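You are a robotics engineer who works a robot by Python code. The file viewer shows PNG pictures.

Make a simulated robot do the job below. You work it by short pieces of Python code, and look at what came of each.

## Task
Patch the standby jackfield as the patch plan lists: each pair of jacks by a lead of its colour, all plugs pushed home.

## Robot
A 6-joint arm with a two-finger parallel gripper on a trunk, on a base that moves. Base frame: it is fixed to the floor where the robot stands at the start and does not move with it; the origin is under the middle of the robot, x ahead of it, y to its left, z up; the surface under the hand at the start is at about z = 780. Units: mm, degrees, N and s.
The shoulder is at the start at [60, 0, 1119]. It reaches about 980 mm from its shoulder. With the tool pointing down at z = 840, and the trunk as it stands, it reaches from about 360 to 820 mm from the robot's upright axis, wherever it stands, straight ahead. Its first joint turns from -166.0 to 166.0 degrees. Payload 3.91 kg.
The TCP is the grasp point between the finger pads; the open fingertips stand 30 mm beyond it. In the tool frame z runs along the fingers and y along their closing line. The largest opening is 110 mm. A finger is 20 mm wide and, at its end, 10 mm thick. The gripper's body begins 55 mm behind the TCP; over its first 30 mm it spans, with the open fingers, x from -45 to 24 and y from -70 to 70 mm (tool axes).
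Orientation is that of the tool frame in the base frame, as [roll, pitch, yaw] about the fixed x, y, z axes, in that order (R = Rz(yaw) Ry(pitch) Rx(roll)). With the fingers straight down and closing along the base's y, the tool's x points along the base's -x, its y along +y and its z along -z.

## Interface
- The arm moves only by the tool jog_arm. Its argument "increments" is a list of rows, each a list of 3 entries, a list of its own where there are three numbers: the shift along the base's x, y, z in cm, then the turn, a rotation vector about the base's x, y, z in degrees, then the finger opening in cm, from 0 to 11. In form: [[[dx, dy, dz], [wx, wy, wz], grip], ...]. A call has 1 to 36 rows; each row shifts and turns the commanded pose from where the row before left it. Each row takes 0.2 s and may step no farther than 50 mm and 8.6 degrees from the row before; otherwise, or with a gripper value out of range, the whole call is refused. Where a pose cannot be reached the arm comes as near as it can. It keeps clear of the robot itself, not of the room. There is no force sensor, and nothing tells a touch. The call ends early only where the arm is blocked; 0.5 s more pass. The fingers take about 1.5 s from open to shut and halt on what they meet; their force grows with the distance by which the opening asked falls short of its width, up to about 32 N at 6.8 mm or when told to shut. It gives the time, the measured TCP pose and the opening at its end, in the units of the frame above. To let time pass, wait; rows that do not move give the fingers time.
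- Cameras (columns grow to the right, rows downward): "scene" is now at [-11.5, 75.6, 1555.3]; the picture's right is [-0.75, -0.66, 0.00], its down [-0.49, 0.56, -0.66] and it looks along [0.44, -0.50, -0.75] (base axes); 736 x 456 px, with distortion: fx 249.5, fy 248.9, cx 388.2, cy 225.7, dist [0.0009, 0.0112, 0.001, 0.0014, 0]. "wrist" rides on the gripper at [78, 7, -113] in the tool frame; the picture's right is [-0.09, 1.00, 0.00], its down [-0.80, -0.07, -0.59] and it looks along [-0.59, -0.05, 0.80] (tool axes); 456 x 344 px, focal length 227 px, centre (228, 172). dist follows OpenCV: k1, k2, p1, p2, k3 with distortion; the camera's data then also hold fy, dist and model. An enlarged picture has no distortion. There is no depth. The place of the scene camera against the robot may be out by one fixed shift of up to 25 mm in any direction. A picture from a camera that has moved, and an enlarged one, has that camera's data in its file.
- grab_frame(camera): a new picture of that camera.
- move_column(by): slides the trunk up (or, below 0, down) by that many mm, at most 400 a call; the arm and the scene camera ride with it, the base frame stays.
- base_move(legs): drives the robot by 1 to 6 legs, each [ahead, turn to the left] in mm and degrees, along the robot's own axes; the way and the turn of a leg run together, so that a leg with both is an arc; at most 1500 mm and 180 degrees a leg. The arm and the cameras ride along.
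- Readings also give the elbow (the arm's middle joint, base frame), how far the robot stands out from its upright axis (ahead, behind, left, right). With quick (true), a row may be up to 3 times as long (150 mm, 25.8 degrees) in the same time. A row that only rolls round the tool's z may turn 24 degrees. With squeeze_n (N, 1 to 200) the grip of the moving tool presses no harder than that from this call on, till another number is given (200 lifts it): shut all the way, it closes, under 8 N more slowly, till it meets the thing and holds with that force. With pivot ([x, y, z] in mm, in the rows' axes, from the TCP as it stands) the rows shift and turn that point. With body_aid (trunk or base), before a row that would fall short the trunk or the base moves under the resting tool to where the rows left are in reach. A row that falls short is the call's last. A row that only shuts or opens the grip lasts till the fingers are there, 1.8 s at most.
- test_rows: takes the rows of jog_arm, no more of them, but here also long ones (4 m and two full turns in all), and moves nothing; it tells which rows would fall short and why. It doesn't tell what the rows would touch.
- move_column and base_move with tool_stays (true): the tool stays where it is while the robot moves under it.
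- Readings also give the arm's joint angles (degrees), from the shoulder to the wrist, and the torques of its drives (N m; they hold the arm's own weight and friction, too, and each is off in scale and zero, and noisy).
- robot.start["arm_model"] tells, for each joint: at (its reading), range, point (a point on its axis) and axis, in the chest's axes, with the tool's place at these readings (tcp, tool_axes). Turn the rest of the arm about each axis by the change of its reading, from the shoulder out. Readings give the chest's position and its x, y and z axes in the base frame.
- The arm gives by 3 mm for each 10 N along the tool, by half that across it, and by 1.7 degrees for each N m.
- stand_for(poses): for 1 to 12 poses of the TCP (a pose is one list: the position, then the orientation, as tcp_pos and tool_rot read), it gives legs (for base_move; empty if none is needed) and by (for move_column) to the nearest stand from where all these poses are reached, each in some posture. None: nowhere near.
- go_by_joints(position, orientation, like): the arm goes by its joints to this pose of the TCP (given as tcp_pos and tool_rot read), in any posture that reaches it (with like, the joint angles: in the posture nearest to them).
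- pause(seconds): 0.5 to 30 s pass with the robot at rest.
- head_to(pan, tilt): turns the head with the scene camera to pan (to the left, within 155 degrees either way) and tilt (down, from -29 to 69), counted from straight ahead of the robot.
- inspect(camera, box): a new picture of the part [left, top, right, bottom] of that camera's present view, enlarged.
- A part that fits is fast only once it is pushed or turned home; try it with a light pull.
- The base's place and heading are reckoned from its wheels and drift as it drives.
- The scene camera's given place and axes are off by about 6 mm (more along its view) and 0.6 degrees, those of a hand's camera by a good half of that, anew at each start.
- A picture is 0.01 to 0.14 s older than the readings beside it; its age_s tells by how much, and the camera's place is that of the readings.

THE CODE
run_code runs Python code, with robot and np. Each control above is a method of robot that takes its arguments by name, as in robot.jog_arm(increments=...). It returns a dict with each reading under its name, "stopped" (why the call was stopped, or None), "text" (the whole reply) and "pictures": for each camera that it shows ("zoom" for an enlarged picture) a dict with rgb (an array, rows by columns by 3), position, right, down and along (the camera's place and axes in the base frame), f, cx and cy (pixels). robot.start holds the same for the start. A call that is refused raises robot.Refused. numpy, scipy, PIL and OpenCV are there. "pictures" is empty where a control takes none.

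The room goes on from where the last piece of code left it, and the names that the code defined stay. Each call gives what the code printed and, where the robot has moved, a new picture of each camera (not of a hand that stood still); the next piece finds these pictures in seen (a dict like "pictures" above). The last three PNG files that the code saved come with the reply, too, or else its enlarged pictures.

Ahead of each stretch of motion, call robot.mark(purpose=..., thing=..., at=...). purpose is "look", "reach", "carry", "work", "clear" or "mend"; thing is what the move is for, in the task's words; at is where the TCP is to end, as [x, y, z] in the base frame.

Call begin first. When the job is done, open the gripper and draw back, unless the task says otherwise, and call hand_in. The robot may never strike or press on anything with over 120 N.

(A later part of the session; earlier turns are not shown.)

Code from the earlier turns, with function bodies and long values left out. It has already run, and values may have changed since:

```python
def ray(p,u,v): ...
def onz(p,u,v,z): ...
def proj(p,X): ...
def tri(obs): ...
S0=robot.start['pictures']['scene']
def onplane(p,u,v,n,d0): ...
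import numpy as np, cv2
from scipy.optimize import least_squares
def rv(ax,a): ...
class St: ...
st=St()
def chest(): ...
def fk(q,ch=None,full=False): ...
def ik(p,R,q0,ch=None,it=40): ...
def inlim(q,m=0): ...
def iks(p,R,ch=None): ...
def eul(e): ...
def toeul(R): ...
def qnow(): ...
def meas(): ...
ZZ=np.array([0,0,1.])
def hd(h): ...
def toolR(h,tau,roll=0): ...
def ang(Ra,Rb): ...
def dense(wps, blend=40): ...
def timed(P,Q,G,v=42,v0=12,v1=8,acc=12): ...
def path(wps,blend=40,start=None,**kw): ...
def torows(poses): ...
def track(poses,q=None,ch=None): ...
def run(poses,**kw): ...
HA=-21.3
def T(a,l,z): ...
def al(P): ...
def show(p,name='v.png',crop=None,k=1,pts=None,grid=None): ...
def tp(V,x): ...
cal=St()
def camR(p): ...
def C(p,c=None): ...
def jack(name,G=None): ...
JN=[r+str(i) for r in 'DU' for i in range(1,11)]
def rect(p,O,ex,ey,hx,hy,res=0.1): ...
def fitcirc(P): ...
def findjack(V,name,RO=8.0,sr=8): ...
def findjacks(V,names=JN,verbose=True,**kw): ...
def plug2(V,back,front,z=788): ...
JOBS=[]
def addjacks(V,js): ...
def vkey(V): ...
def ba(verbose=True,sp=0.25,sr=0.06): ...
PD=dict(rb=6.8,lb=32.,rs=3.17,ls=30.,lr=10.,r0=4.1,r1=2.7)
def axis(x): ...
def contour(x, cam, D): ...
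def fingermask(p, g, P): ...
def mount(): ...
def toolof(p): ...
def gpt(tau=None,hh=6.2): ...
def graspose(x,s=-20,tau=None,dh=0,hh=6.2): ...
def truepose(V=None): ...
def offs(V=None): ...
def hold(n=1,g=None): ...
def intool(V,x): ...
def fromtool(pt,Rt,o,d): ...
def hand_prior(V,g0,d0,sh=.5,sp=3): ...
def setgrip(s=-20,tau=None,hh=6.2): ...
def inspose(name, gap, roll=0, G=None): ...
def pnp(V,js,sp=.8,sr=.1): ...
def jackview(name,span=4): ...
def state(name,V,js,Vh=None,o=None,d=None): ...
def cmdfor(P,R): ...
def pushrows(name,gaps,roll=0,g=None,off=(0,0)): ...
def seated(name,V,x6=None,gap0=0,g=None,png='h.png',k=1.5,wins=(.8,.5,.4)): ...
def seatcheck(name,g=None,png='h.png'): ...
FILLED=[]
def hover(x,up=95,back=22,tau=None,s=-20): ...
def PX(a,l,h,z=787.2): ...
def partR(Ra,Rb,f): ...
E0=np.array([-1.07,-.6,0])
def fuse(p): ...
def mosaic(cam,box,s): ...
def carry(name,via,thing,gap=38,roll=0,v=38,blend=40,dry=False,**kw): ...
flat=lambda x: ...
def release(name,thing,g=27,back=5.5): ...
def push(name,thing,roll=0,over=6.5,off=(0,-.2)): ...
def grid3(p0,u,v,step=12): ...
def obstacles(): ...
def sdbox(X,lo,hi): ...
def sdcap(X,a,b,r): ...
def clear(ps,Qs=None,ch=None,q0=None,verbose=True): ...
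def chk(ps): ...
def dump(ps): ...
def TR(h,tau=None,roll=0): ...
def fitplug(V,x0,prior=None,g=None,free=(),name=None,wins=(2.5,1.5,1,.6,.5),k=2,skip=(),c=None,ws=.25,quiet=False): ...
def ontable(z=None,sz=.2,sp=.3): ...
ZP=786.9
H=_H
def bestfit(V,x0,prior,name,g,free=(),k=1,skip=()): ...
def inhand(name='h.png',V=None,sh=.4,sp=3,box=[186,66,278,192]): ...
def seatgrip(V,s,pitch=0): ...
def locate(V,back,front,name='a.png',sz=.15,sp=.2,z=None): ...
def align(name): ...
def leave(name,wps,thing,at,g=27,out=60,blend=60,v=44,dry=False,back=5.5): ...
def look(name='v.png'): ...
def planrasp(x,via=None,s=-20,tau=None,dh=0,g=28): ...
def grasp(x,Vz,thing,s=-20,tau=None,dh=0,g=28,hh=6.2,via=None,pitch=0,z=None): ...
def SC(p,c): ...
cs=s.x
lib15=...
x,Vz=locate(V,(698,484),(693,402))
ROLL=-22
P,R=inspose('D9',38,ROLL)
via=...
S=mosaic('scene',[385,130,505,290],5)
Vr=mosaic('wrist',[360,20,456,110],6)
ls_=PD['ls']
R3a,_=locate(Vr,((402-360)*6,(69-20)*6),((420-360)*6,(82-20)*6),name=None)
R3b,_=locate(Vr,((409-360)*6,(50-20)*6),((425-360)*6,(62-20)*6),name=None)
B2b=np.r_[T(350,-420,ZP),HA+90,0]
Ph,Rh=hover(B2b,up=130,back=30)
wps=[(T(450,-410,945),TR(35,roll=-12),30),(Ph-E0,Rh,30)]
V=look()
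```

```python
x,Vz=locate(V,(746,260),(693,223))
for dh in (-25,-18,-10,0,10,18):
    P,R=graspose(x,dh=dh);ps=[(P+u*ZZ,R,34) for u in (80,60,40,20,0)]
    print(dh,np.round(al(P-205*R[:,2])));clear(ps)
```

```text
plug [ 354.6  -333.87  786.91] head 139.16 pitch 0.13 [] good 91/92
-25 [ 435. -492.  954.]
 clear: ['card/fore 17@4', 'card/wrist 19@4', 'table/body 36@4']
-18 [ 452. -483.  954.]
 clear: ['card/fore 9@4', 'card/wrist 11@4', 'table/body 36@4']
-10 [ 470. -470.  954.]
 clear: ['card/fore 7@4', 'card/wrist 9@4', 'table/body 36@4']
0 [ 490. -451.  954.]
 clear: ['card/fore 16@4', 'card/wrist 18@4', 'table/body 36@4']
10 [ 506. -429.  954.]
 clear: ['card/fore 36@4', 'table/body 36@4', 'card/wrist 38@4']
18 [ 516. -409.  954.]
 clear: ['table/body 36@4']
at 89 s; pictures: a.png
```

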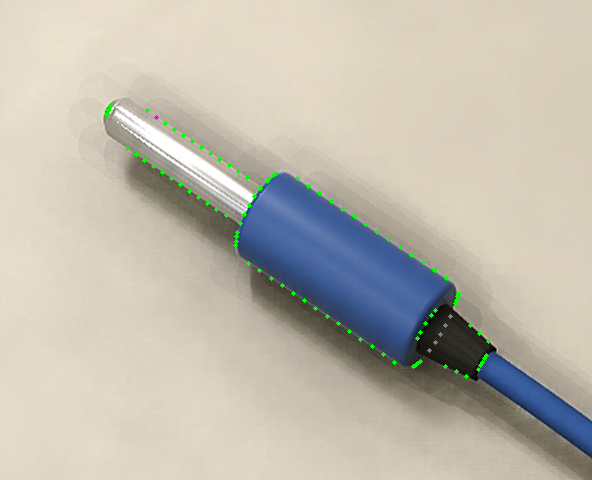

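```python
P,R=graspose(x,dh=8)
via=[(P+95*ZZ+T(-18,10,0),partR(st.R,R,.72),30)]
ps=planrasp(x,via,dh=8,g=30)
if min(v for v,k,i in clear(ps,verbose=False) if k[0]=='card')>20:
    grasp(x,Vz,'blue lead plug for RADIO 2',dh=8,g=30,via=via)
    P,R=inspose('U6',38)
    via=[(st.p+70*ZZ+T(-15,25,0),TR(140)),(T(440,-305,960),TR(70)),(P-60*hd(HA)+12*ZZ,TR(5))]
    ps=carry('U6',via,'',dry=True,blend=70,v=46)
```

```text
rows 14 ikerr 0.00 inlim True min|q6| 81 maxdq [2. 3. 4. 3. 2. 3.] qend [67. 69. 74. -9. 81. -8.]
 clear: ['card/fore 30@10', 'card/wrist 32@10', 'table/body 36@13']
rows 13 ikerr 0.00 inlim True min|q6| 81 maxdq [3. 3. 4. 3. 3. 4.] qend [67. 69. 74. -9. 81. -8.]
 clear: ['card/fore 30@9', 'card/wrist 32@9', 'table/body 36@12']
t 93.0 tcp [224.4, -467.2, 808.7] err [-3.7  1.3 -0.5] [0.28 0.12 0.17] grip 12.6 q [66.8 68.9 74.6 -9.1 81.2 -7.7]
plug [ 352.35 -335.95  786.57] head 146.09 pitch 0.07 [28.84] good 58/74
 in hand [ 6.93  0.37 37.81] [0.7  0.02 0.71] grip point [-7.14 -0.08 23.6 ] plug z 786.6 ls 28.84
rows 23 ikerr 0.00 inlim True min|q6| 29 maxdq [3. 4. 3. 9. 5. 4.] qend [ 63.  45. 102.  97.  29.  49.]
 clear: ['plugs/finger 21@22', 'card/fore 34@0', 'card/wrist 36@0', 'box/finger 41@22']
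[ 330.05 -315.22  796.43] [ 501.17 -430.97  963.36] [67. 67. 76. -8. 81. -7.]
[ 327.   -306.16  816.73] [ 493.82 -428.03  983.66] [67. 64. 79. -7. 81. -6.]
[ 328.51 -292.94  842.48] [ 483.87 -429.12 1009.41] [68. 61. 82. -4. 82. -3.]
[ 337.41 -279.06  866.16] [ 472.67 -435.21 1033.09] [69. 58. 84.  1. 83.  1.]
[ 351.91 -270.96  876.45] [ 464.54 -444.14 1043.38] [70. 57. 84.  6. 84.  5.]
[ 367.47 -264.28  885.53] [ 455.35 -451.24 1052.46] [71. 56. 84. 10. 84.  9.]
[ 383.5  -258.65  894.6 ] [ 444.98 -455.88 1061.54] [72. 55. 85. 15. 83. 14.]
[ 399.87 -254.13  903.68] [ 433.79 -457.92 1070.62] [73. 53. 87. 20. 82. 18.]
[ 416.42 -250.76  912.76] [ 422.14 -457.27 1079.7 ] [74. 51. 89. 25. 80. 22.]
[ 432.99 -248.55  921.84] [ 410.4  -453.9  1088.77] [75. 50. 91. 29. 78. 26.]
[ 449.86 -248.09  929.96] [ 399.4  -448.42 1096.89] [75. 48. 94. 34. 75. 30.]
[ 467.91 -250.72  934.93] [ 390.51 -442.26 1101.86] [76. 46. 96. 39. 71. 33.]
[ 487.02 -256.43  936.67] [ 384.14 -435.58 1103.6 ] [76. 45. 98. 44. 67. 36.]
[ 506.72 -264.72  935.88] [ 380.3  -428.11 1102.81] [ 76.  44. 100.  49.  63.  39.]
[ 525.78 -274.02  934.91] [ 378.2  -418.59 1101.84] [ 75.  44. 102.  55.  59.  41.]
[ 544.   -284.13  933.94] [ 378.03 -407.14 1100.87] [ 74.  43. 104.  61.  54.  43.]
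[ 561.29 -294.92  932.98] [ 380.05 -394.07 1099.91] [ 73.  42. 105.  68.  49.  45.]
[ 577.55 -306.25  932.01] [ 384.45 -379.67 1098.94] [ 72.  41. 107.  75.  44.  46.]
[ 594.31 -317.84  930.55] [ 392.94 -364.16 1097.43] [ 70.  41. 108.  83.  39.  46.]
[ 619.51 -327.94  926.5 ] [ 413.67 -348.75 1093.06] [ 67.  42. 108.  92.  34.  46.]
[ 644.66 -333.07  921.28] [ 437.48 -338.95 1087.38] [ 65.  43. 106.  97.  31.  46.]
[ 662.47 -333.52  918.8 ] [ 455.13 -337.36 1084.74] [ 63.  45. 103.  97.  29.  48.]
[ 668.46 -333.51  918.32] [ 461.11 -337.36 1084.26] [ 63.  45. 102.  97.  29.  49.]
at 93 s; pictures: scene, wrist, h.png
```

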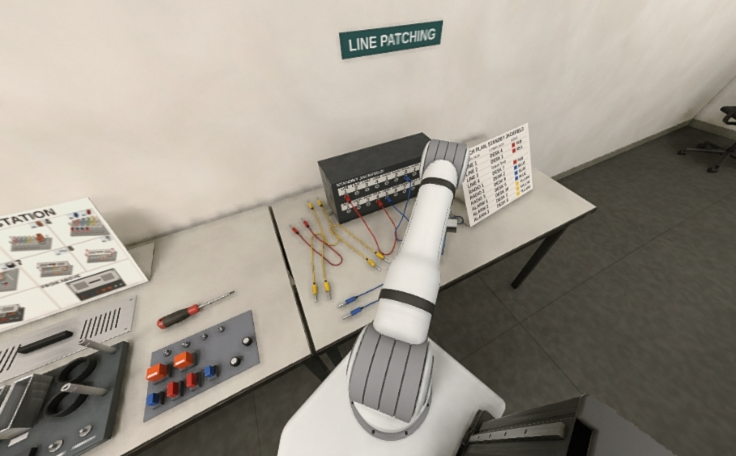

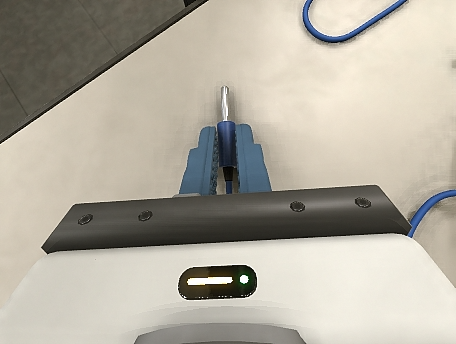

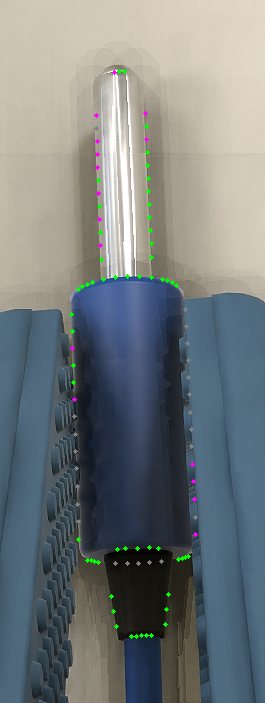

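```python
carry('U6',via,'blue plug to RADIO 2',blend=70,v=46)
tip=align('U6');show(H.Vh,'b.png')
```

```text
rows 23 ikerr 0.00 inlim True min|q6| 29 maxdq [3. 4. 3. 9. 5. 4.] qend [ 63.  45. 102.  97.  29.  49.]
 clear: ['plugs/finger 21@22', 'card/fore 34@0', 'card/wrist 36@0', 'box/finger 41@22']
t 98.1 tcp [442.1, -533.1, 938.9] err [-1.9 -1.6 -1.1] [-0.18 -0.28  0.08] grip 12.5 q [ 63.2  45.1 102.4  97.5  29.5  48.1]
plug [ 637.6  -334.02  917.79] head 1.09 pitch 1.38 [] good 64/69
 in hand: front [ 7.03  0.05 37.89] tilt 45.76 yaw 0.34 change of tip [ 0.48 -0.82 -0.3 ]
 pnp n 6 shift [-0.31 -0.54 -0.32] turn [-0.02  0.03  0.03] rms 0.06
 jacks ['U3', 'U4', 'U5', 'U6', 'U8', 'U9']
 tip vs jack (in,left,up) [-8.46  0.33 -0.17] front [-38.44  -0.19  -0.88] axis yaw 0.99 pitch 1.36 true-cmd [-1.46 -1.45 -1.07] [-0.08 -0.32  0.04]
at 98 s; pictures: scene, wrist, h.png, b.png
```

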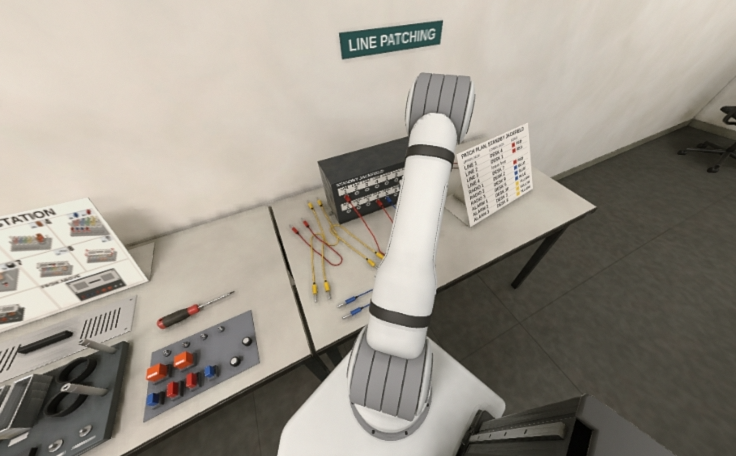

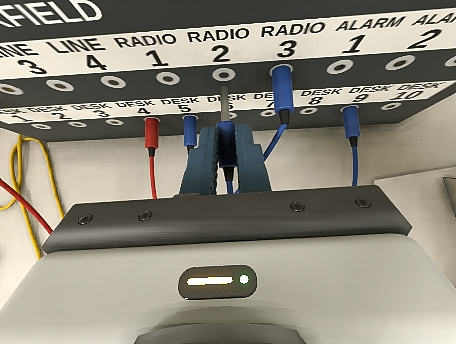

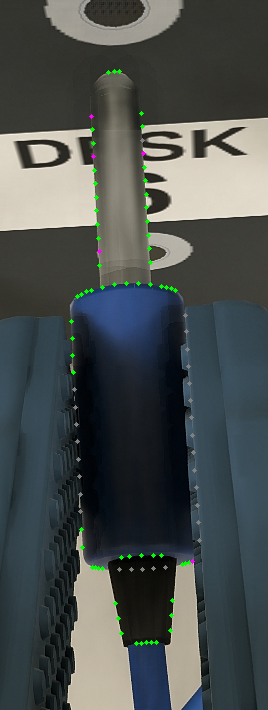

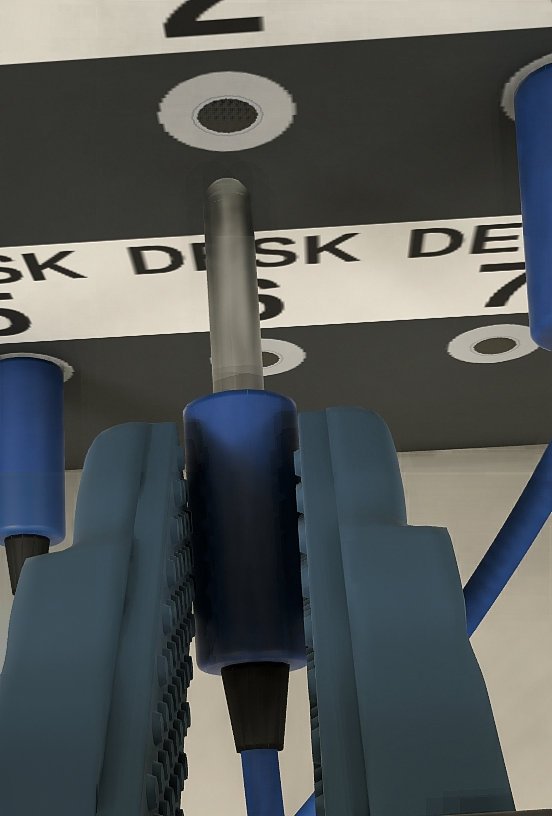

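```python
addjacks(H.Va,H.js)
V=push('U6','push blue plug into RADIO 2')
print(st.r['stands out'],st.r['chest position'],st.r['robot x, y, heading'],st.r['trunk travel left (down, up)'])
```

```text
t 100.4 tcp [478.6, -546.7, 941.3] err [-8.   0.6 -0.1] [ 0.21  0.36 -0.02] grip 12.5 q [59.9 47.6 95.3 88.4 25.7 61.6]
 pnp n 6 shift [0.14 0.36 0.22] turn [-0.05  0.02 -0.01] rms 0.12
plug [ 676.23 -334.46  918.32] head 0.09 pitch 0.13 [] good 45/45
  U6 gap -0.55 left/up [-0.01  0.01]
  true-cmd [-7.13 -1.55 -0.53] torques [-6.28, -25.23, 0.35, -11.76, 0.97, 1.66, 0.03]
[510.0, 260.0, 263.0, 592.0] [-0.9, 0.5, 1118.4] [3.1, 0.4, -0.0] [-544.0, 66.0]
at 100 s; pictures: scene, wrist, h.png
```

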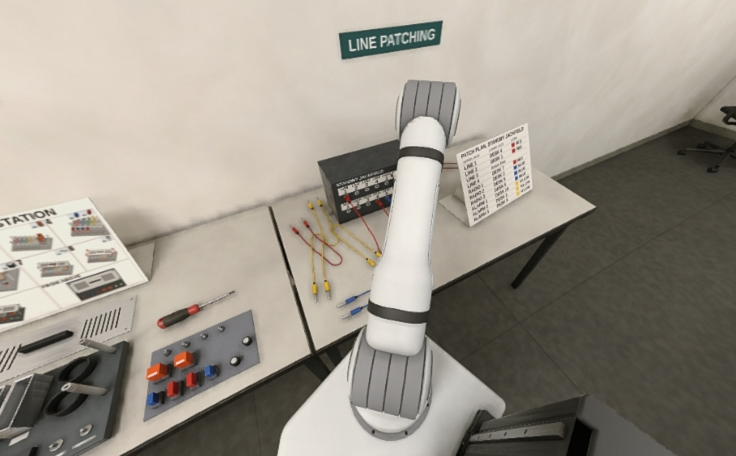

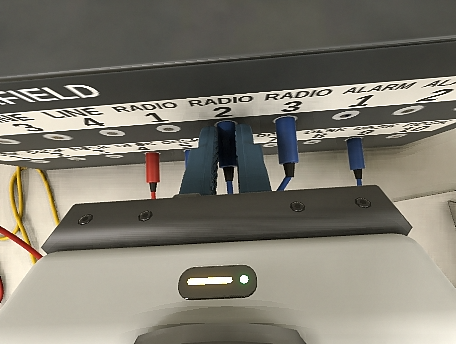

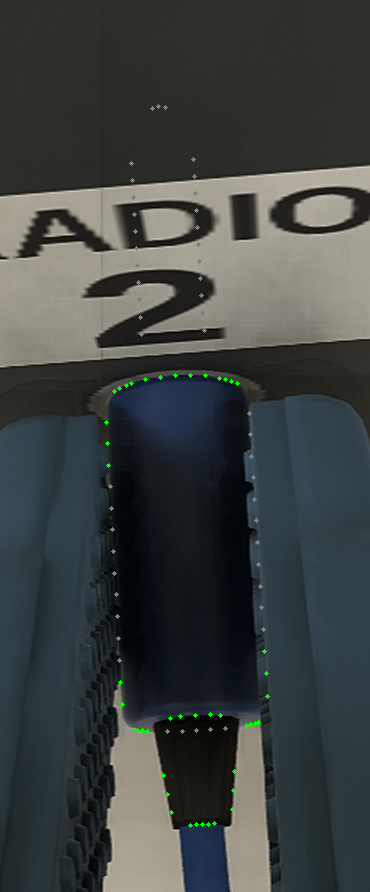

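```python
FILLED.append('U6')
Sd=mosaic('scene',[250,310,550,456],4);show(Sd,'s.png',grid=100)
sd=SC(Sd,cs)
for z in (760,800,840,880,920):
    print(z,proj(sd,[59,0,z]))
print(proj(sd,[59,0,1119]))
```

```text
760 [560.2  356.12]
800 [560.31 346.7 ]
840 [560.43 336.33]
880 [560.57 324.86]
920 [560.72 312.1 ]
[561.82 219.11]
at 100 s; pictures: s.png
```

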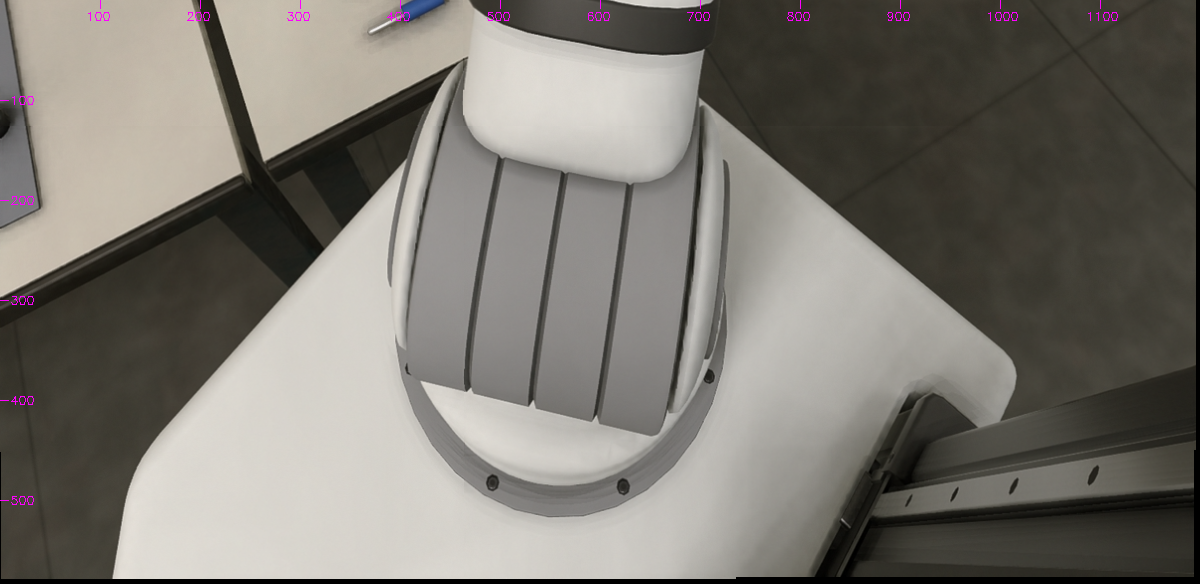

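```python
for z in (790,850,900,960,1000):
    Pp=np.array([onz(sd,*uv,z)[:2] for uv in [(408,369),(492,483),(623,486),(709,377)]]);c,rr,_=fitcirc(Pp)
    print(z,c,round(rr,1),[np.round(onz(sd,*uv,z)[:2]) for uv in [(140,462),(400,172),(705,102),(1012,362),(115,575)]])
print(np.round(al(onz(sd,245,178,780))),np.round(al(onz(sd,465,60,780))))
def chestat(a,l,z,h=0):
    return T(a,l,z),rv(ZZ,np.radians(HA+h))
lib15=lib15.replace("fore=sdcap(X,w,pts[2],62).min())","fore=sdcap(X,w,w-370*axs[3],52).min())").replace("_,_,pts,_=fk(q,ch,True)","_,_,pts,axs=fk(q,ch,True)").replace("wrist=sdcap(X,p-140*R[:,2],w,60)","wrist=sdcap(X,p-140*R[:,2],w,57)")
open('lib15.py','w').write(lib15);exec(lib15)
for a in (0,40,80):
  for l in (-560,-660):
    ch=chestat(a,l,1185)
    for tau in (45,40,25):
        for nm,xx in (('a',R3a),('b',R3b)):
            P,R=graspose(xx,tau=tau);sol=[q for q in iks(P,R,ch) if q[4]>0]
            if not sol: print(a,l,tau,nm,'no');continue
            o=clear([(P,R,30)],[sol[0]],ch,verbose=False)
            print(a,l,tau,nm,np.round(sol[0]),['%s/%s %.0f'%(*k,v) for v,k,i in o[:3]])
```

```text
790 [ 78.35 -21.51] 102.3 [array([211., 206.]), array([211.,  -4.]), array([  77., -183.]), array([-158., -180.]), array([179., 244.])]
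850 [ 71.96 -14.  ] 94.2 [array([194., 195.]), array([194.,   2.]), array([  71., -163.]), array([-146., -160.]), array([164., 230.])]
900 [66.63 -7.74] 87.5 [array([180., 187.]), array([180.,   7.]), array([  66., -146.]), array([-136., -143.]), array([153., 219.])]
960 [60.24 -0.23] 79.4 [array([163., 176.]), array([163.,  13.]), array([  59., -125.]), array([-123., -123.]), array([138., 205.])]
1000 [55.98  4.77] 74.0 [array([152., 169.]), array([152.,  17.]), array([  55., -112.]), array([-115., -110.]), array([129., 196.])]
[248. 171. 780.] [251.  -1. 780.]
0 -560 45 a no
0 -560 45 b no
0 -560 40 a no
0 -560 40 b no
0 -560 25 a [ 10.  95.  19. -23.  78. -59.] ['card/fore -6', 'table/body 63', 'box/fore 80']
0 -560 25 b no
0 -660 45 a no
0 -660 45 b no
0 -660 40 a no
0 -660 40 b no
0 -660 25 a [  3.  89.  32. -22.  74. -50.] ['card/fore 18', 'table/body 63', 'wall/wrist 82']
0 -660 25 b no
40 -560 45 a no
40 -560 45 b no
40 -560 40 a [  7.  92.  30. -36.  81. -50.] ['card/fore 16', 'box/fore 38', 'box/wrist 40']
40 -560 40 b no
40 -560 25 a [ 11.  82.  48. -26.  63. -53.] ['card/fore 52', 'table/body 63', 'wall/wrist 82']
40 -560 25 b [ 12.  95.  20. -24.  76. -61.] ['card/fore 11', 'wall/wrist 47', 'wall/body 52']
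40 -660 45 a [ -2.  97.  21. -35.  91. -46.] ['card/fore -9', 'box/wrist 27', 'box/fore 32']
40 -660 45 b no
40 -660 40 a [ -1.  90.  34. -32.  82. -43.] ['card/fore 24', 'box/wrist 40', 'table/body 43']
40 -660 40 b no
40 -660 25 a [  3.  79.  53. -24.  63. -45.] ['card/fore 58', 'table/body 63', 'wall/wrist 82']
40 -660 25 b [  4.  88.  35. -23.  72. -51.] ['card/fore 41', 'wall/wrist 47', 'wall/body 52']
80 -560 45 a [  6.  86.  47. -40.  76. -42.] ['box/fore 27', 'box/wrist 27', 'table/body 36']
80 -560 45 b [  8.  98.  19. -40.  87. -53.] ['card/fore 5', 'wall/wrist 9', 'wall/fore 14']
80 -560 40 a [  7.  83.  52. -38.  70. -43.] ['box/wrist 40', 'box/fore 41', 'table/body 43']
80 -560 40 b [  9.  91.  32. -37.  79. -51.] ['wall/wrist 19', 'wall/fore 24', 'wall/body 36']
80 -560 25 a [ 12.  75.  63. -29.  55. -49.] ['table/body 63', 'card/fore 79', 'wall/wrist 82']
80 -560 25 b [ 13.  82.  48. -27.  62. -54.] ['wall/wrist 47', 'wall/body 52', 'wall/fore 52']
80 -660 45 a [ -2.  85.  49. -36.  79. -37.] ['box/wrist 27', 'box/fore 32', 'table/body 36']
80 -660 45 b [ -0.  94.  28. -36.  87. -45.] ['wall/wrist 9', 'wall/fore 14', 'card/fore 26']
80 -660 40 a [ -1.  82.  54. -34.  73. -37.] ['box/wrist 40', 'table/body 43', 'box/fore 45']
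80 -660 40 b [  1.  89.  38. -34.  80. -44.] ['wall/wrist 19', 'wall/fore 24', 'wall/body 36']
80 -660 25 a [  3.  74.  67. -26.  56. -41.] ['table/body 63', 'wall/wrist 82', 'card/fore 83']
80 -660 25 b [  5.  79.  55. -25.  61. -46.] ['wall/wrist 47', 'wall/body 52', 'wall/fore 52']
at 100 s; pictures: none, as the robot has not moved
```

```python
Pt=np.array([450.,0,1200]);Rt_=toolR(180,0)
wps=[(T(530,-250,1060),TR(55,35),30),(T(465,-50,1160),TR(128,18),30),(Pt,Rt_,30)]
rel,s0=release('U6','')
ps=rel+path([(s0[0]-60*s0[1][:,2],s0[1],28)]+wps,start=s0,blend=90,v=49,v0=10)
Qs=chk(ps);clear(ps[3:],Qs[3:])
robot.mark(purpose='clear',thing='plug in RADIO 2; hand up for driving',at=list(Pt))
r=run(ps)
robot.mark(purpose='look',thing='floor behind the base',at=list(Pt))
r=robot.head_to(pan=135,tilt=66);st.r=r;print(r['text'])
```

```text
rows 31 ikerr 0.00 inlim True min|q6| 26 maxdq [4. 3. 3. 9. 5. 4.] qend [  0.  -0. 114.   0.  66.  -0.]
 clear: ['plugs/finger -8@0', 'box/finger 4@1']
 clear: ['plugs/finger 15@0', 'box/finger 24@0']
t 107.5 tcp [448.4, 0.4, 1200.0] err [-1.6  0.4  0. ] [-0.2  0.2  0.1] grip 30.2 q [ -0.1  -0.5 114.2  -0.1  66.5  -0.1]
t: 110.6
tcp_pos: [448.8, 0.6, 1199.7]
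tool_rot: [-179.9, -0.3, -179.9]
grip_width: 30.2
joint angles: [-0.1, -0.4, 0.0, 114.1, 0.0, 66.5, 0.0]
joint torques: [-0.15, -9.27, 0.22, -8.56, -0.01, 0.02, 0.01]
elbow: [94.9, -1.2, 1521.0]
trunk travel left (down, up): [-544.0, 66.0]
robot x, y, heading: [3.1, 0.4, -0.0]
stands out: [494.0, 260.0, 274.0, 263.0]
chest position: [0.7, -0.6, 1119.6]
chest axes: [[1.0, 0.0, -0.0001], [0.0, 1.0, 0.0], [0.0001, 0.0, 1.0]]
head pan, tilt: [134.9, 66.0]
at 111 s; pictures: scene, wrist
```

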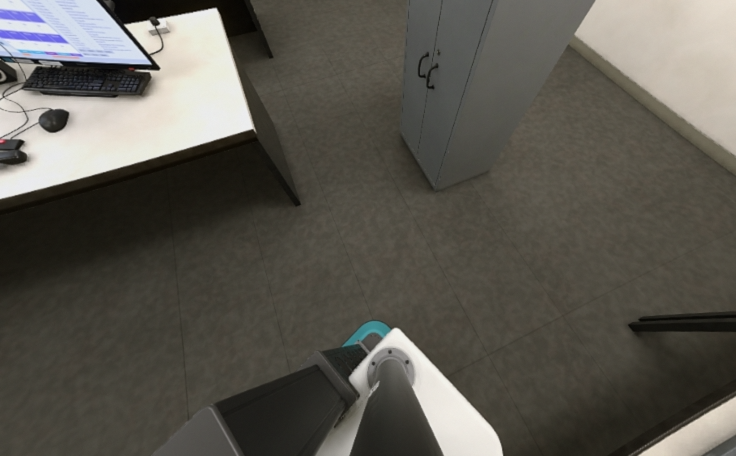

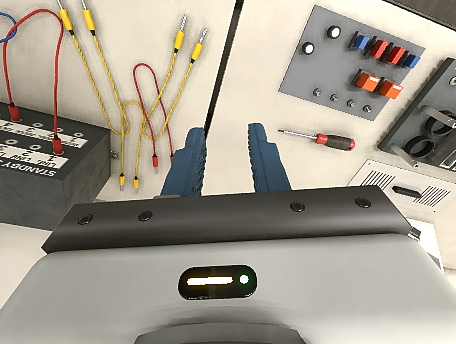

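```python
Sb=seen['scene']
for n,uv,z in [('desk corner',(255,130),740),('desk left',(0,200),740),('desk foot',(299,205),0),('cab',(436,191),0),('cab2',(491,171),0),('leg',(633,327),0)]: print(n,np.round(al(onz(Sb,*uv,z))))
def simbase(legs,s):
    a,l,h=s;out=[]
    for d,t in legs:
        for k in range(20):
            h2=h+t/40;a+=d/20*np.cos(np.radians(h2));l+=d/20*np.sin(np.radians(h2));h+=t/20;out.append((a,l,h))
    return np.array(out)
def basecheck(tr,pts):
    for n,(pa,pl) in pts.items():
        d=np.stack([pa-tr[:,0],pl-tr[:,1]],1);c=np.cos(np.radians(tr[:,2]));s=np.sin(np.radians(tr[:,2]))
        x=d[:,0]*c+d[:,1]*s;y=-d[:,0]*s+d[:,1]*c
        q=np.abs(np.stack([x,y],1))-[263-50,263-50];print(n,np.round((np.linalg.norm(np.maximum(q,0),axis=1)-50).min()),end='; ')
    dk=np.array([[163,176],[163,-125],[-125,-125],[-150,230],[138,230]])
    print('deck max a',max((a+dk[:,0]*np.cos(np.radians(h))-dk[:,1]*np.sin(np.radians(h))).max() for a,l,h in tr),'end',tr[-1])
print('legs of table',np.round(al(onz(SC(S0,cs),515,287,0))),np.round(al(onz(SC(Sd,cs),330,262,0))))
s0_=(*al([3.1,.4,0])[:2],21.3)
legs=[[-260,-101],[625,0],[228,79.7]]
tr=simbase(legs,s0_);basecheck(tr,dict(legL=(270,130),legL2=(270,210),legR=(270,-1060)))
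```

```text
desk corner [-1140.   -50.   740.]
desk left [-1144.  -904.   740.]
desk foot [-1211.   -90.     0.]
cab [-927.  838.    0.]
cab2 [-916. 1293.    0.]
leg [ 304. 1418.    0.]
legs of table [  300. -1068.     0.] [374. 204.   0.]
legL 43.0; legL2 56.0; legR 135.0; deck max a 240.47811231109938 end [  77.03 -636.97    0.  ]
at 111 s; pictures: none, as the robot has not moved
```

```python
robot.mark(purpose='reach',thing='red lead behind the plan card, for LINE 4 - DESK 7',at=list(T(520,-640,1260)))
st.r=robot.head_to(pan=8,tilt=48)
st.r=robot.move_column(by=60)
r=robot.base_move(legs=[[-260,-101],[625,0],[222,79.7]]);st.r=r;print(r['text'])
st.p,st.R=meas()
```

```text
t: 127.2
tcp_pos: [224.6, -813.1, 1260.5]
tool_rot: [179.9, -0.3, 157.1]
grip_width: 30.2
joint angles: [-0.1, -0.4, 0.0, 114.2, 0.1, 66.5, 0.0]
joint torques: [0.18, -9.61, 0.34, -8.17, 0.01, 0.04, -0.05]
elbow: [-99.7, -675.9, 1579.0]
trunk travel left (down, up): [-604.0, 6.0]
robot x, y, heading: [-186.3, -639.6, -23.1]
stands out: [494.0, 260.0, 263.0, 263.0]
chest position: [-187.7, -638.5, 1178.6]
chest axes: [[0.9199, -0.3923, -0.0004], [0.3923, 0.9199, 0.0002], [0.0003, -0.0003, 1.0]]
head pan, tilt: [8.0, 47.9]
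cut short: leg 1
at 127 s; pictures: scene, wrist
```

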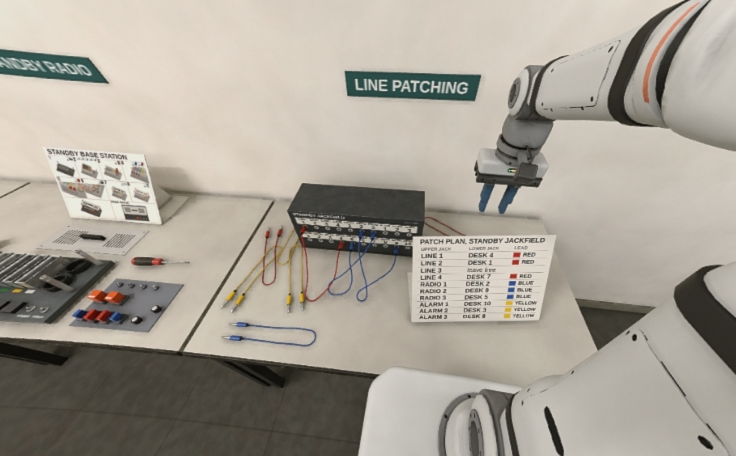

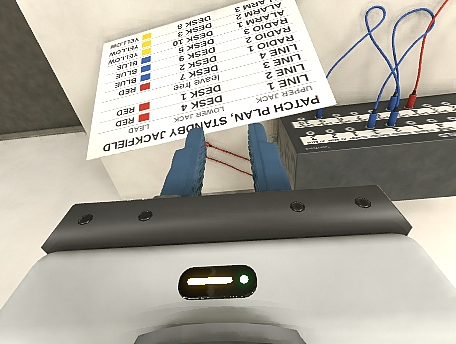

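```python
print(r['stopped'],al([-186.3,-639.6,0]))
Sh=mosaic('scene',[460,55,590,225],6);show(Sh,'a.png',grid=100)
Sp=mosaic('scene',[200,175,570,355],4);show(Sp,'b.png',grid=100)
Vj=mosaic('wrist',[270,70,456,165],6);show(Vj,'c.png',grid=100,pts=proj(C(Vj),[jack(n) for n in JN]))
```

```text
None [  58.76 -663.58    0.  ]
at 127 s; pictures: a.png, b.png, c.png
```

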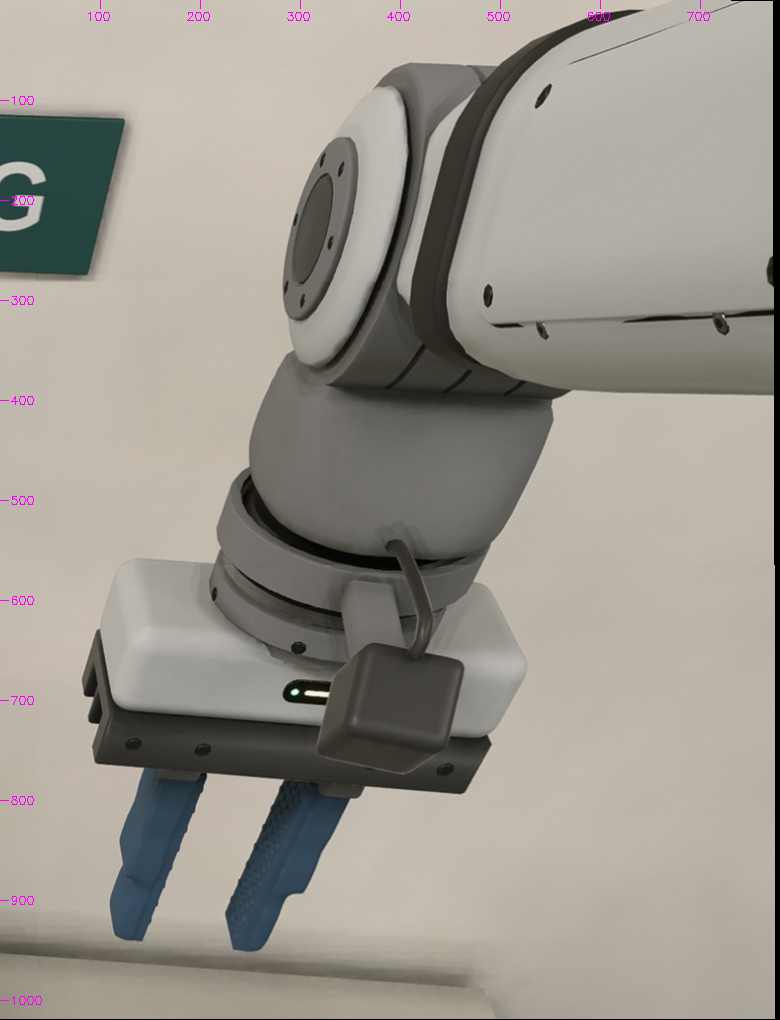

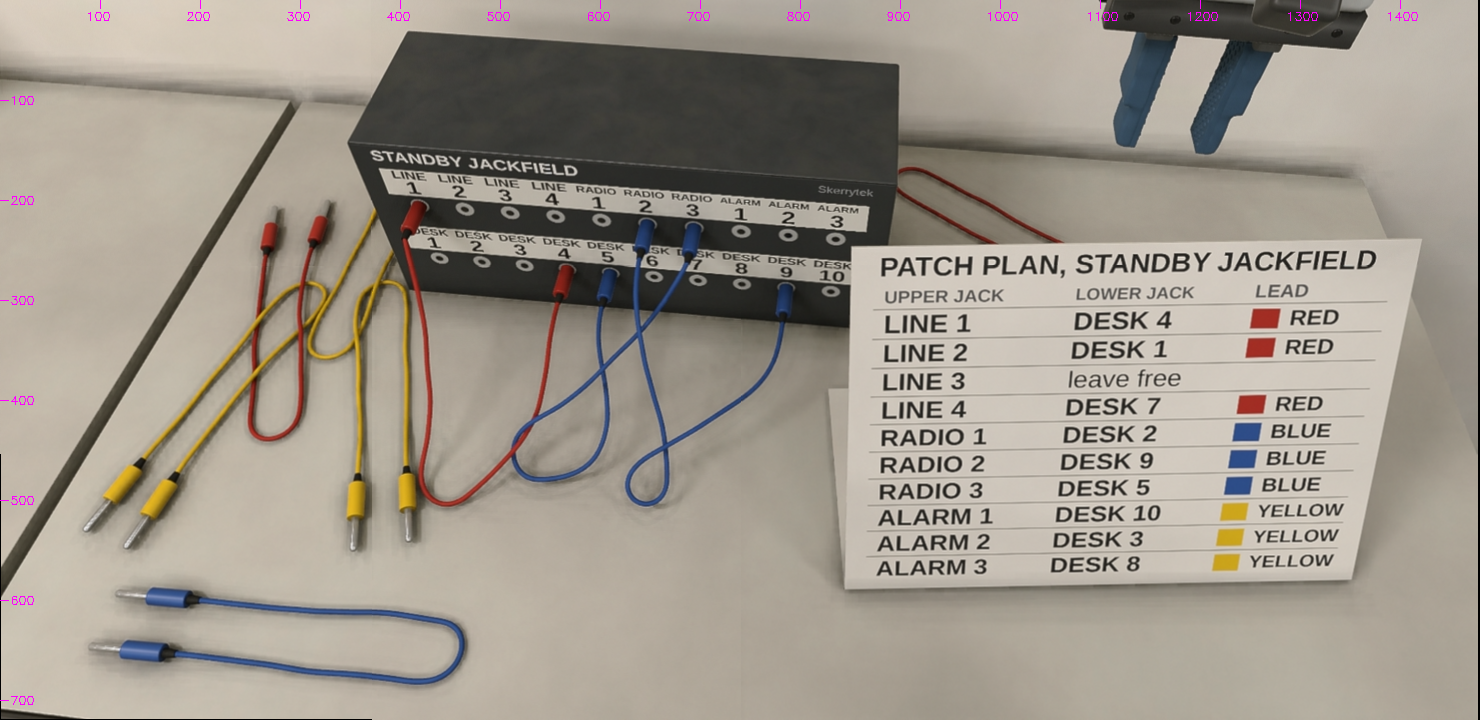

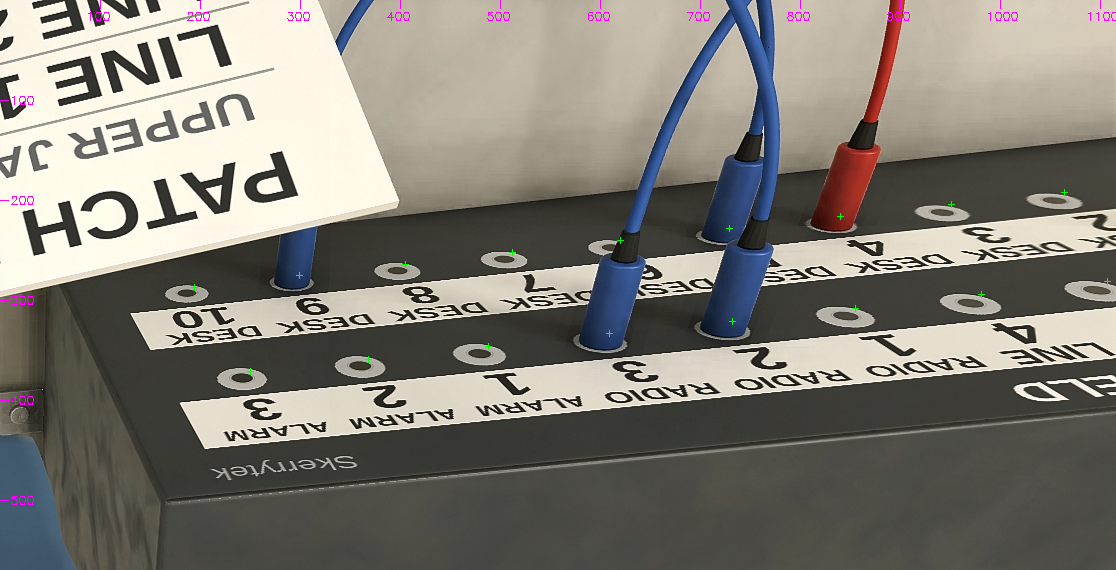

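```python
lib19=r'''
FO=np.zeros(3)
def T(a,l,z): return FO+a*hd(HA)+l*hd(HA+90)+z*ZZ
def al(P):
    P=np.array(P,float)
    if np.linalg.norm(P,axis=-1).min()>150:P=P-FO
    return np.stack([P@hd(HA),P@hd(HA+90),P[...,2]],-1)
def register(views,sr=12):
    global FO,HA,JOBS
    G0=cal.G.copy();d1=al(G0[:3]);dh=G0[3]-HA
    for it in range(2):
        obs=[]
        for V in views:
            for j in findjacks(V,[n for n in JN if n not in FILLED],verbose=False,RO=8.4,sr=sr if it==0 else 4):
                if j['fi']>.85:
                    O=j['X']-hd(cal.G[3]+90)*(j['ci']-j['off'])[0]-ZZ*(j['ci']-j['off'])[1];obs.append((V,j['name'],proj(C(V),O)))
        def res(x):
            G=G0+np.r_[x,0,0];return np.r_[np.ravel([(proj(C(V),jack(n,G))-uv)*1362/V['f'] for V,n,uv in obs]),x[2]/.5]
        s=least_squares(res,np.zeros(4),loss='soft_l1');cal.G=G0+np.r_[s.x,0,0]
        print('register',len(obs),s.x,'rms',s.fun[:-1].std())
    HA=cal.G[3]-dh;FO=np.zeros(3);FO=cal.G[:3]-T(*d1);print('FO',FO,'HA',HA)
'''
open('lib19.py','w').write(lib19);exec(lib19)
JOBS_L=list(JOBS);G_L=cal.G.copy();R3a_t=np.r_[al(R3a[:3]),R3a[3]-HA];R3b_t=np.r_[al(R3b[:3]),R3b[3]-HA]
register([Vj]);print('robot',al(np.r_[st.r['robot x, y, heading'][:2],999]),st.r['robot x, y, heading'][2]-HA)
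print('card TL by wrist',al(onz(C(Vj),398,204,1042+FO[2])),'box TR',al(onz(C(Vj),165,503,994)))
pt,Rt=truepose(Vj);sh=dict(Sh)
tipL=pt+Rt@np.array([0,18,30.]);print(proj(sh,tipL),proj(sh,pt+Rt@np.array([0,-18,30.])))
cs2=least_squares(lambda c:np.r_[proj(SC(Sh,np.r_[c,0,0,0]),pt+Rt@np.array([0,19,30.]))-[127,940],proj(SC(Sh,np.r_[c,0,0,0]),pt+Rt@np.array([0,-19,30.]))-[247,950],(c-cs[:3])/5],cs[:3]).x;print(cs2)
sh=SC(Sh,np.r_[cs2,0,0,0])
def ontool(uv,ax,val):
    o,d=ray(sh,*uv);o=Rt.T@(o-pt);d=Rt.T@d;return np.round(o+d*(val-o[ax])/d[ax])
for n,uv,ax,v in [('rail LB',(96,763),0,24),('rail RB',(465,793),0,24),('rail LT',(112,710),0,24),('rail far',(83,690),1,56),('white TL',(125,685),0,26),('white far',(122,560),1,58),('white R',(526,665),0,26),('ring L',(217,535),0,0),('ring R',(490,550),0,0),('neck L',(249,450),0,0),('neck R',(552,415),0,0),('wrist face',(315,228),0,0),('wrist top',(410,64),0,0),('cam1',(318,745),0,75),('cam2',(462,660),0,95),('cam3',(370,645),0,95),('cam4',(450,748),0,100),('cam5',(405,772),0,85),('cam6',(355,738),0,100)]: print(n,ontool(uv,ax,v))
```

```text
register 10 [ 1.45 -3.92  0.39 -0.13] rms 0.1809886521810961
register 10 [ 1.45 -3.92  0.38 -0.13] rms 0.17925776044483127
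FO [ 2.27 -2.58  0.38] HA -21.43037315809216
robot [  57.22 -661.87  998.62] -1.6696268419078422
card TL by wrist [ 563.95 -514.88 1042.  ] box TR [ 678.47 -552.82  993.62]
[118.53 919.49] [218.56 928.96]
[ 25.4  -13.22 -17.09]
rail LB [ 24.  57. -61.]
rail RB [ 24. -48. -62.]
rail LT [ 24.  57. -80.]
rail far [-17.  56. -58.]
white TL [ 26.  56. -90.]
white far [ -10.   58. -108.]
white R [  26.  -44. -106.]
ring L [   0.   38. -123.]
ring R [   0.  -34. -125.]
neck L [   0.   37. -148.]
neck R [   0.  -32. -162.]
wrist face [   0.   40. -202.]
wrist top [   0.   32. -237.]
cam1 [  75.   20. -110.]
cam2 [  95.    8. -149.]
cam3 [  95.   28. -151.]
cam4 [ 100.    3. -130.]
cam5 [  85.    2. -111.]
cam6 [ 100.   24. -130.]
at 127 s; pictures: none, as the robot has not moved
```

```python
lib15=lib15.replace("body=sdbox(Y,[-45,-60,-125],[26,60,-55]).min(),cam=sdbox(Y,[40,-25,-150],[103,35,-98]).min()","body=sdbox(Y,[-45,-57,-110],[27,57,-55]).min(),cam=min(sdbox(Y,[58,-10,-150],[103,25,-100]).min(),sdbox(Y,[30,-5,-165],[85,20,-118]).min())")
lib15=lib15.replace("wrist=sdcap(X,p-140*R[:,2],w,57).min(),fore=sdcap(X,w,w-370*axs[3],52).min()","wrist=min(sdcap(X,p-140*R[:,2],w,42).min(),sdcap(X,w,w,53).min()),fore=sdcap(X,w,w-370*axs[3],48).min()").replace("for y in(-60,60) for z in(-125,-55)","for y in(-57,57) for z in(-110,-55)").replace("W(565,-519,1043)","W(565,-516,1043)")
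open('lib15.py','w').write(lib15);exec(lib15)
ZP=786.9+FO[2]
R3a=np.r_[T(*R3a_t[:3]),HA+R3a_t[3],0];R3b=np.r_[T(*R3b_t[:3]),HA+R3b_t[3],0]
for tau in (45,42,40):
    P,R=graspose(R3a,tau=tau);sol=[q for q in iks(P,R) if q[4]>0];print(tau,sol);clear([(P,R,30)],sol[:1])
tau=42
Ph,Rh=hover(R3a,up=110,back=12,tau=tau)
ps=path([(T(690,-720,1150),TR(210,20),30),(Ph+60*ZZ,TR(234,40),30),(Ph,Rh,30)],blend=90,v=46)
chk(ps);dump(ps);print(robot.test_rows(increments=torows(ps))['text'])
```

```text
45 [array([ -3.75,  89.45,  37.12, -35.23,  84.82, -40.9 ])]
 clear: ['box/wrist 31@0', 'card/fore 32@0', 'box/fore 36@0', 'table/body 36@0']
42 [array([ -3.15,  86.79,  41.7 , -33.72,  80.69, -40.46])]
 clear: ['box/wrist 39@0', 'table/body 41@0', 'card/fore 43@0', 'box/fore 44@0']
40 [array([ -2.72,  85.2 ,  44.4 , -32.73,  78.06, -40.36])]
 clear: ['table/body 44@0', 'box/wrist 44@0']
rows 14 ikerr 0.00 inlim True min|q6| 67 maxdq [1. 8. 8. 5. 3. 5.] qend [ -4.  74.  50. -33.  84. -42.]
 clear: []
0 [ 512. -676. 1255.] [ 517. -675. 1460.] [  0.   2. 113.  -0.  67.  -2.]
1 [ 531. -680. 1244.] [ 543. -677. 1448.] [  0.   6. 110.  -1.  68.  -5.]
2 [ 559. -687. 1227.] [ 581. -680. 1431.] [  0.  12. 105.  -2.  69.  -9.]
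3 [ 595. -696. 1206.] [ 629. -683. 1408.] [  1.  19.  98.  -4.  72. -15.]
4 [ 631. -705. 1184.] [ 676. -684. 1383.] [  1.  27.  90.  -7.  75. -20.]
5 [ 663. -714. 1158.] [ 718. -683. 1353.] [  0.  34.  83.  -9.  79. -25.]
6 [ 690. -722. 1127.] [ 754. -678. 1317.] [ -0.  41.  76. -13.  81. -29.]
7 [ 713. -730. 1092.] [ 783. -670. 1275.] [ -1.  48.  70. -17.  83. -33.]
8 [ 730. -736. 1053.] [ 805. -661. 1228.] [ -2.  55.  65. -22.  84. -36.]
9 [ 743. -742. 1013.] [ 820. -651. 1180.] [ -3.  61.  60. -26.  85. -39.]
10 [ 756. -747.  975.] [ 833. -643. 1134.] [ -3.  67.  54. -30.  86. -42.]
11 [ 760. -749.  946.] [ 837. -638. 1100.] [ -4.  71.  52. -32.  85. -42.]
12 [ 760. -749.  927.] [ 837. -636. 1080.] [ -4.  73.  51. -33.  85. -42.]
13 [ 760. -749.  920.] [ 836. -635. 1072.] [ -4.  74.  50. -33.  84. -42.]
every row is in reach
at 127 s; pictures: scene, wrist
```

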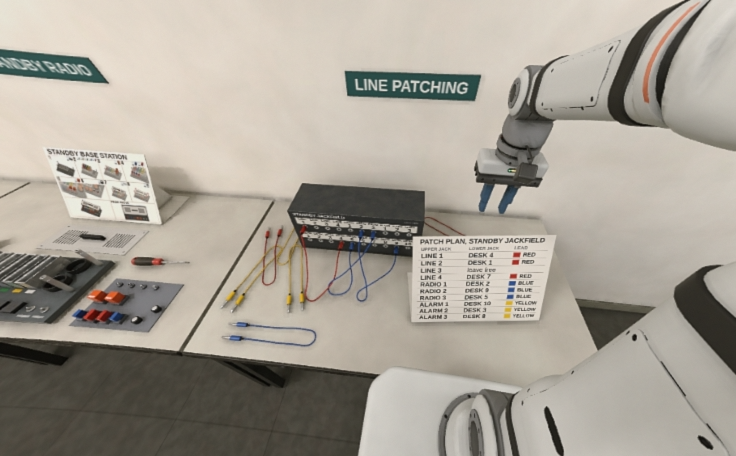

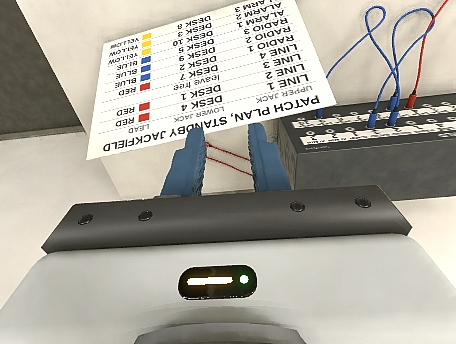

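```python
Ph,Rh=hover(R3a,up=110,back=12,tau=45)
ps=path([(T(690,-720,1150),TR(210,20),30),(Ph+60*ZZ,TR(234,42),30),(Ph-E0,Rh,30)],blend=90,v=46)
chk(ps)
robot.mark(purpose='reach',thing='red lead plug for DESK 7',at=list(graspose(R3a)[0]))
r=run(ps);V=look()
Sh=mosaic('scene',[380,120,580,300],4);show(Sh,'s.png',grid=100)
```

```text
rows 14 ikerr 0.00 inlim True min|q6| 67 maxdq [1. 8. 8. 5. 3. 5.] qend [ -5.  76.  47. -35.  88. -42.]
 clear: ['wall/wrist 40@11']
t 130.5 tcp [440.5, -975.6, 920.0] err [1.7 0.5 0.6] [ 0.17 -0.37 -0.21] grip 30.2 q [ -4.5  76.5  46.7 -34.5  87.7 -42.2]
at 130 s; pictures: scene, wrist, v.png, s.png
```

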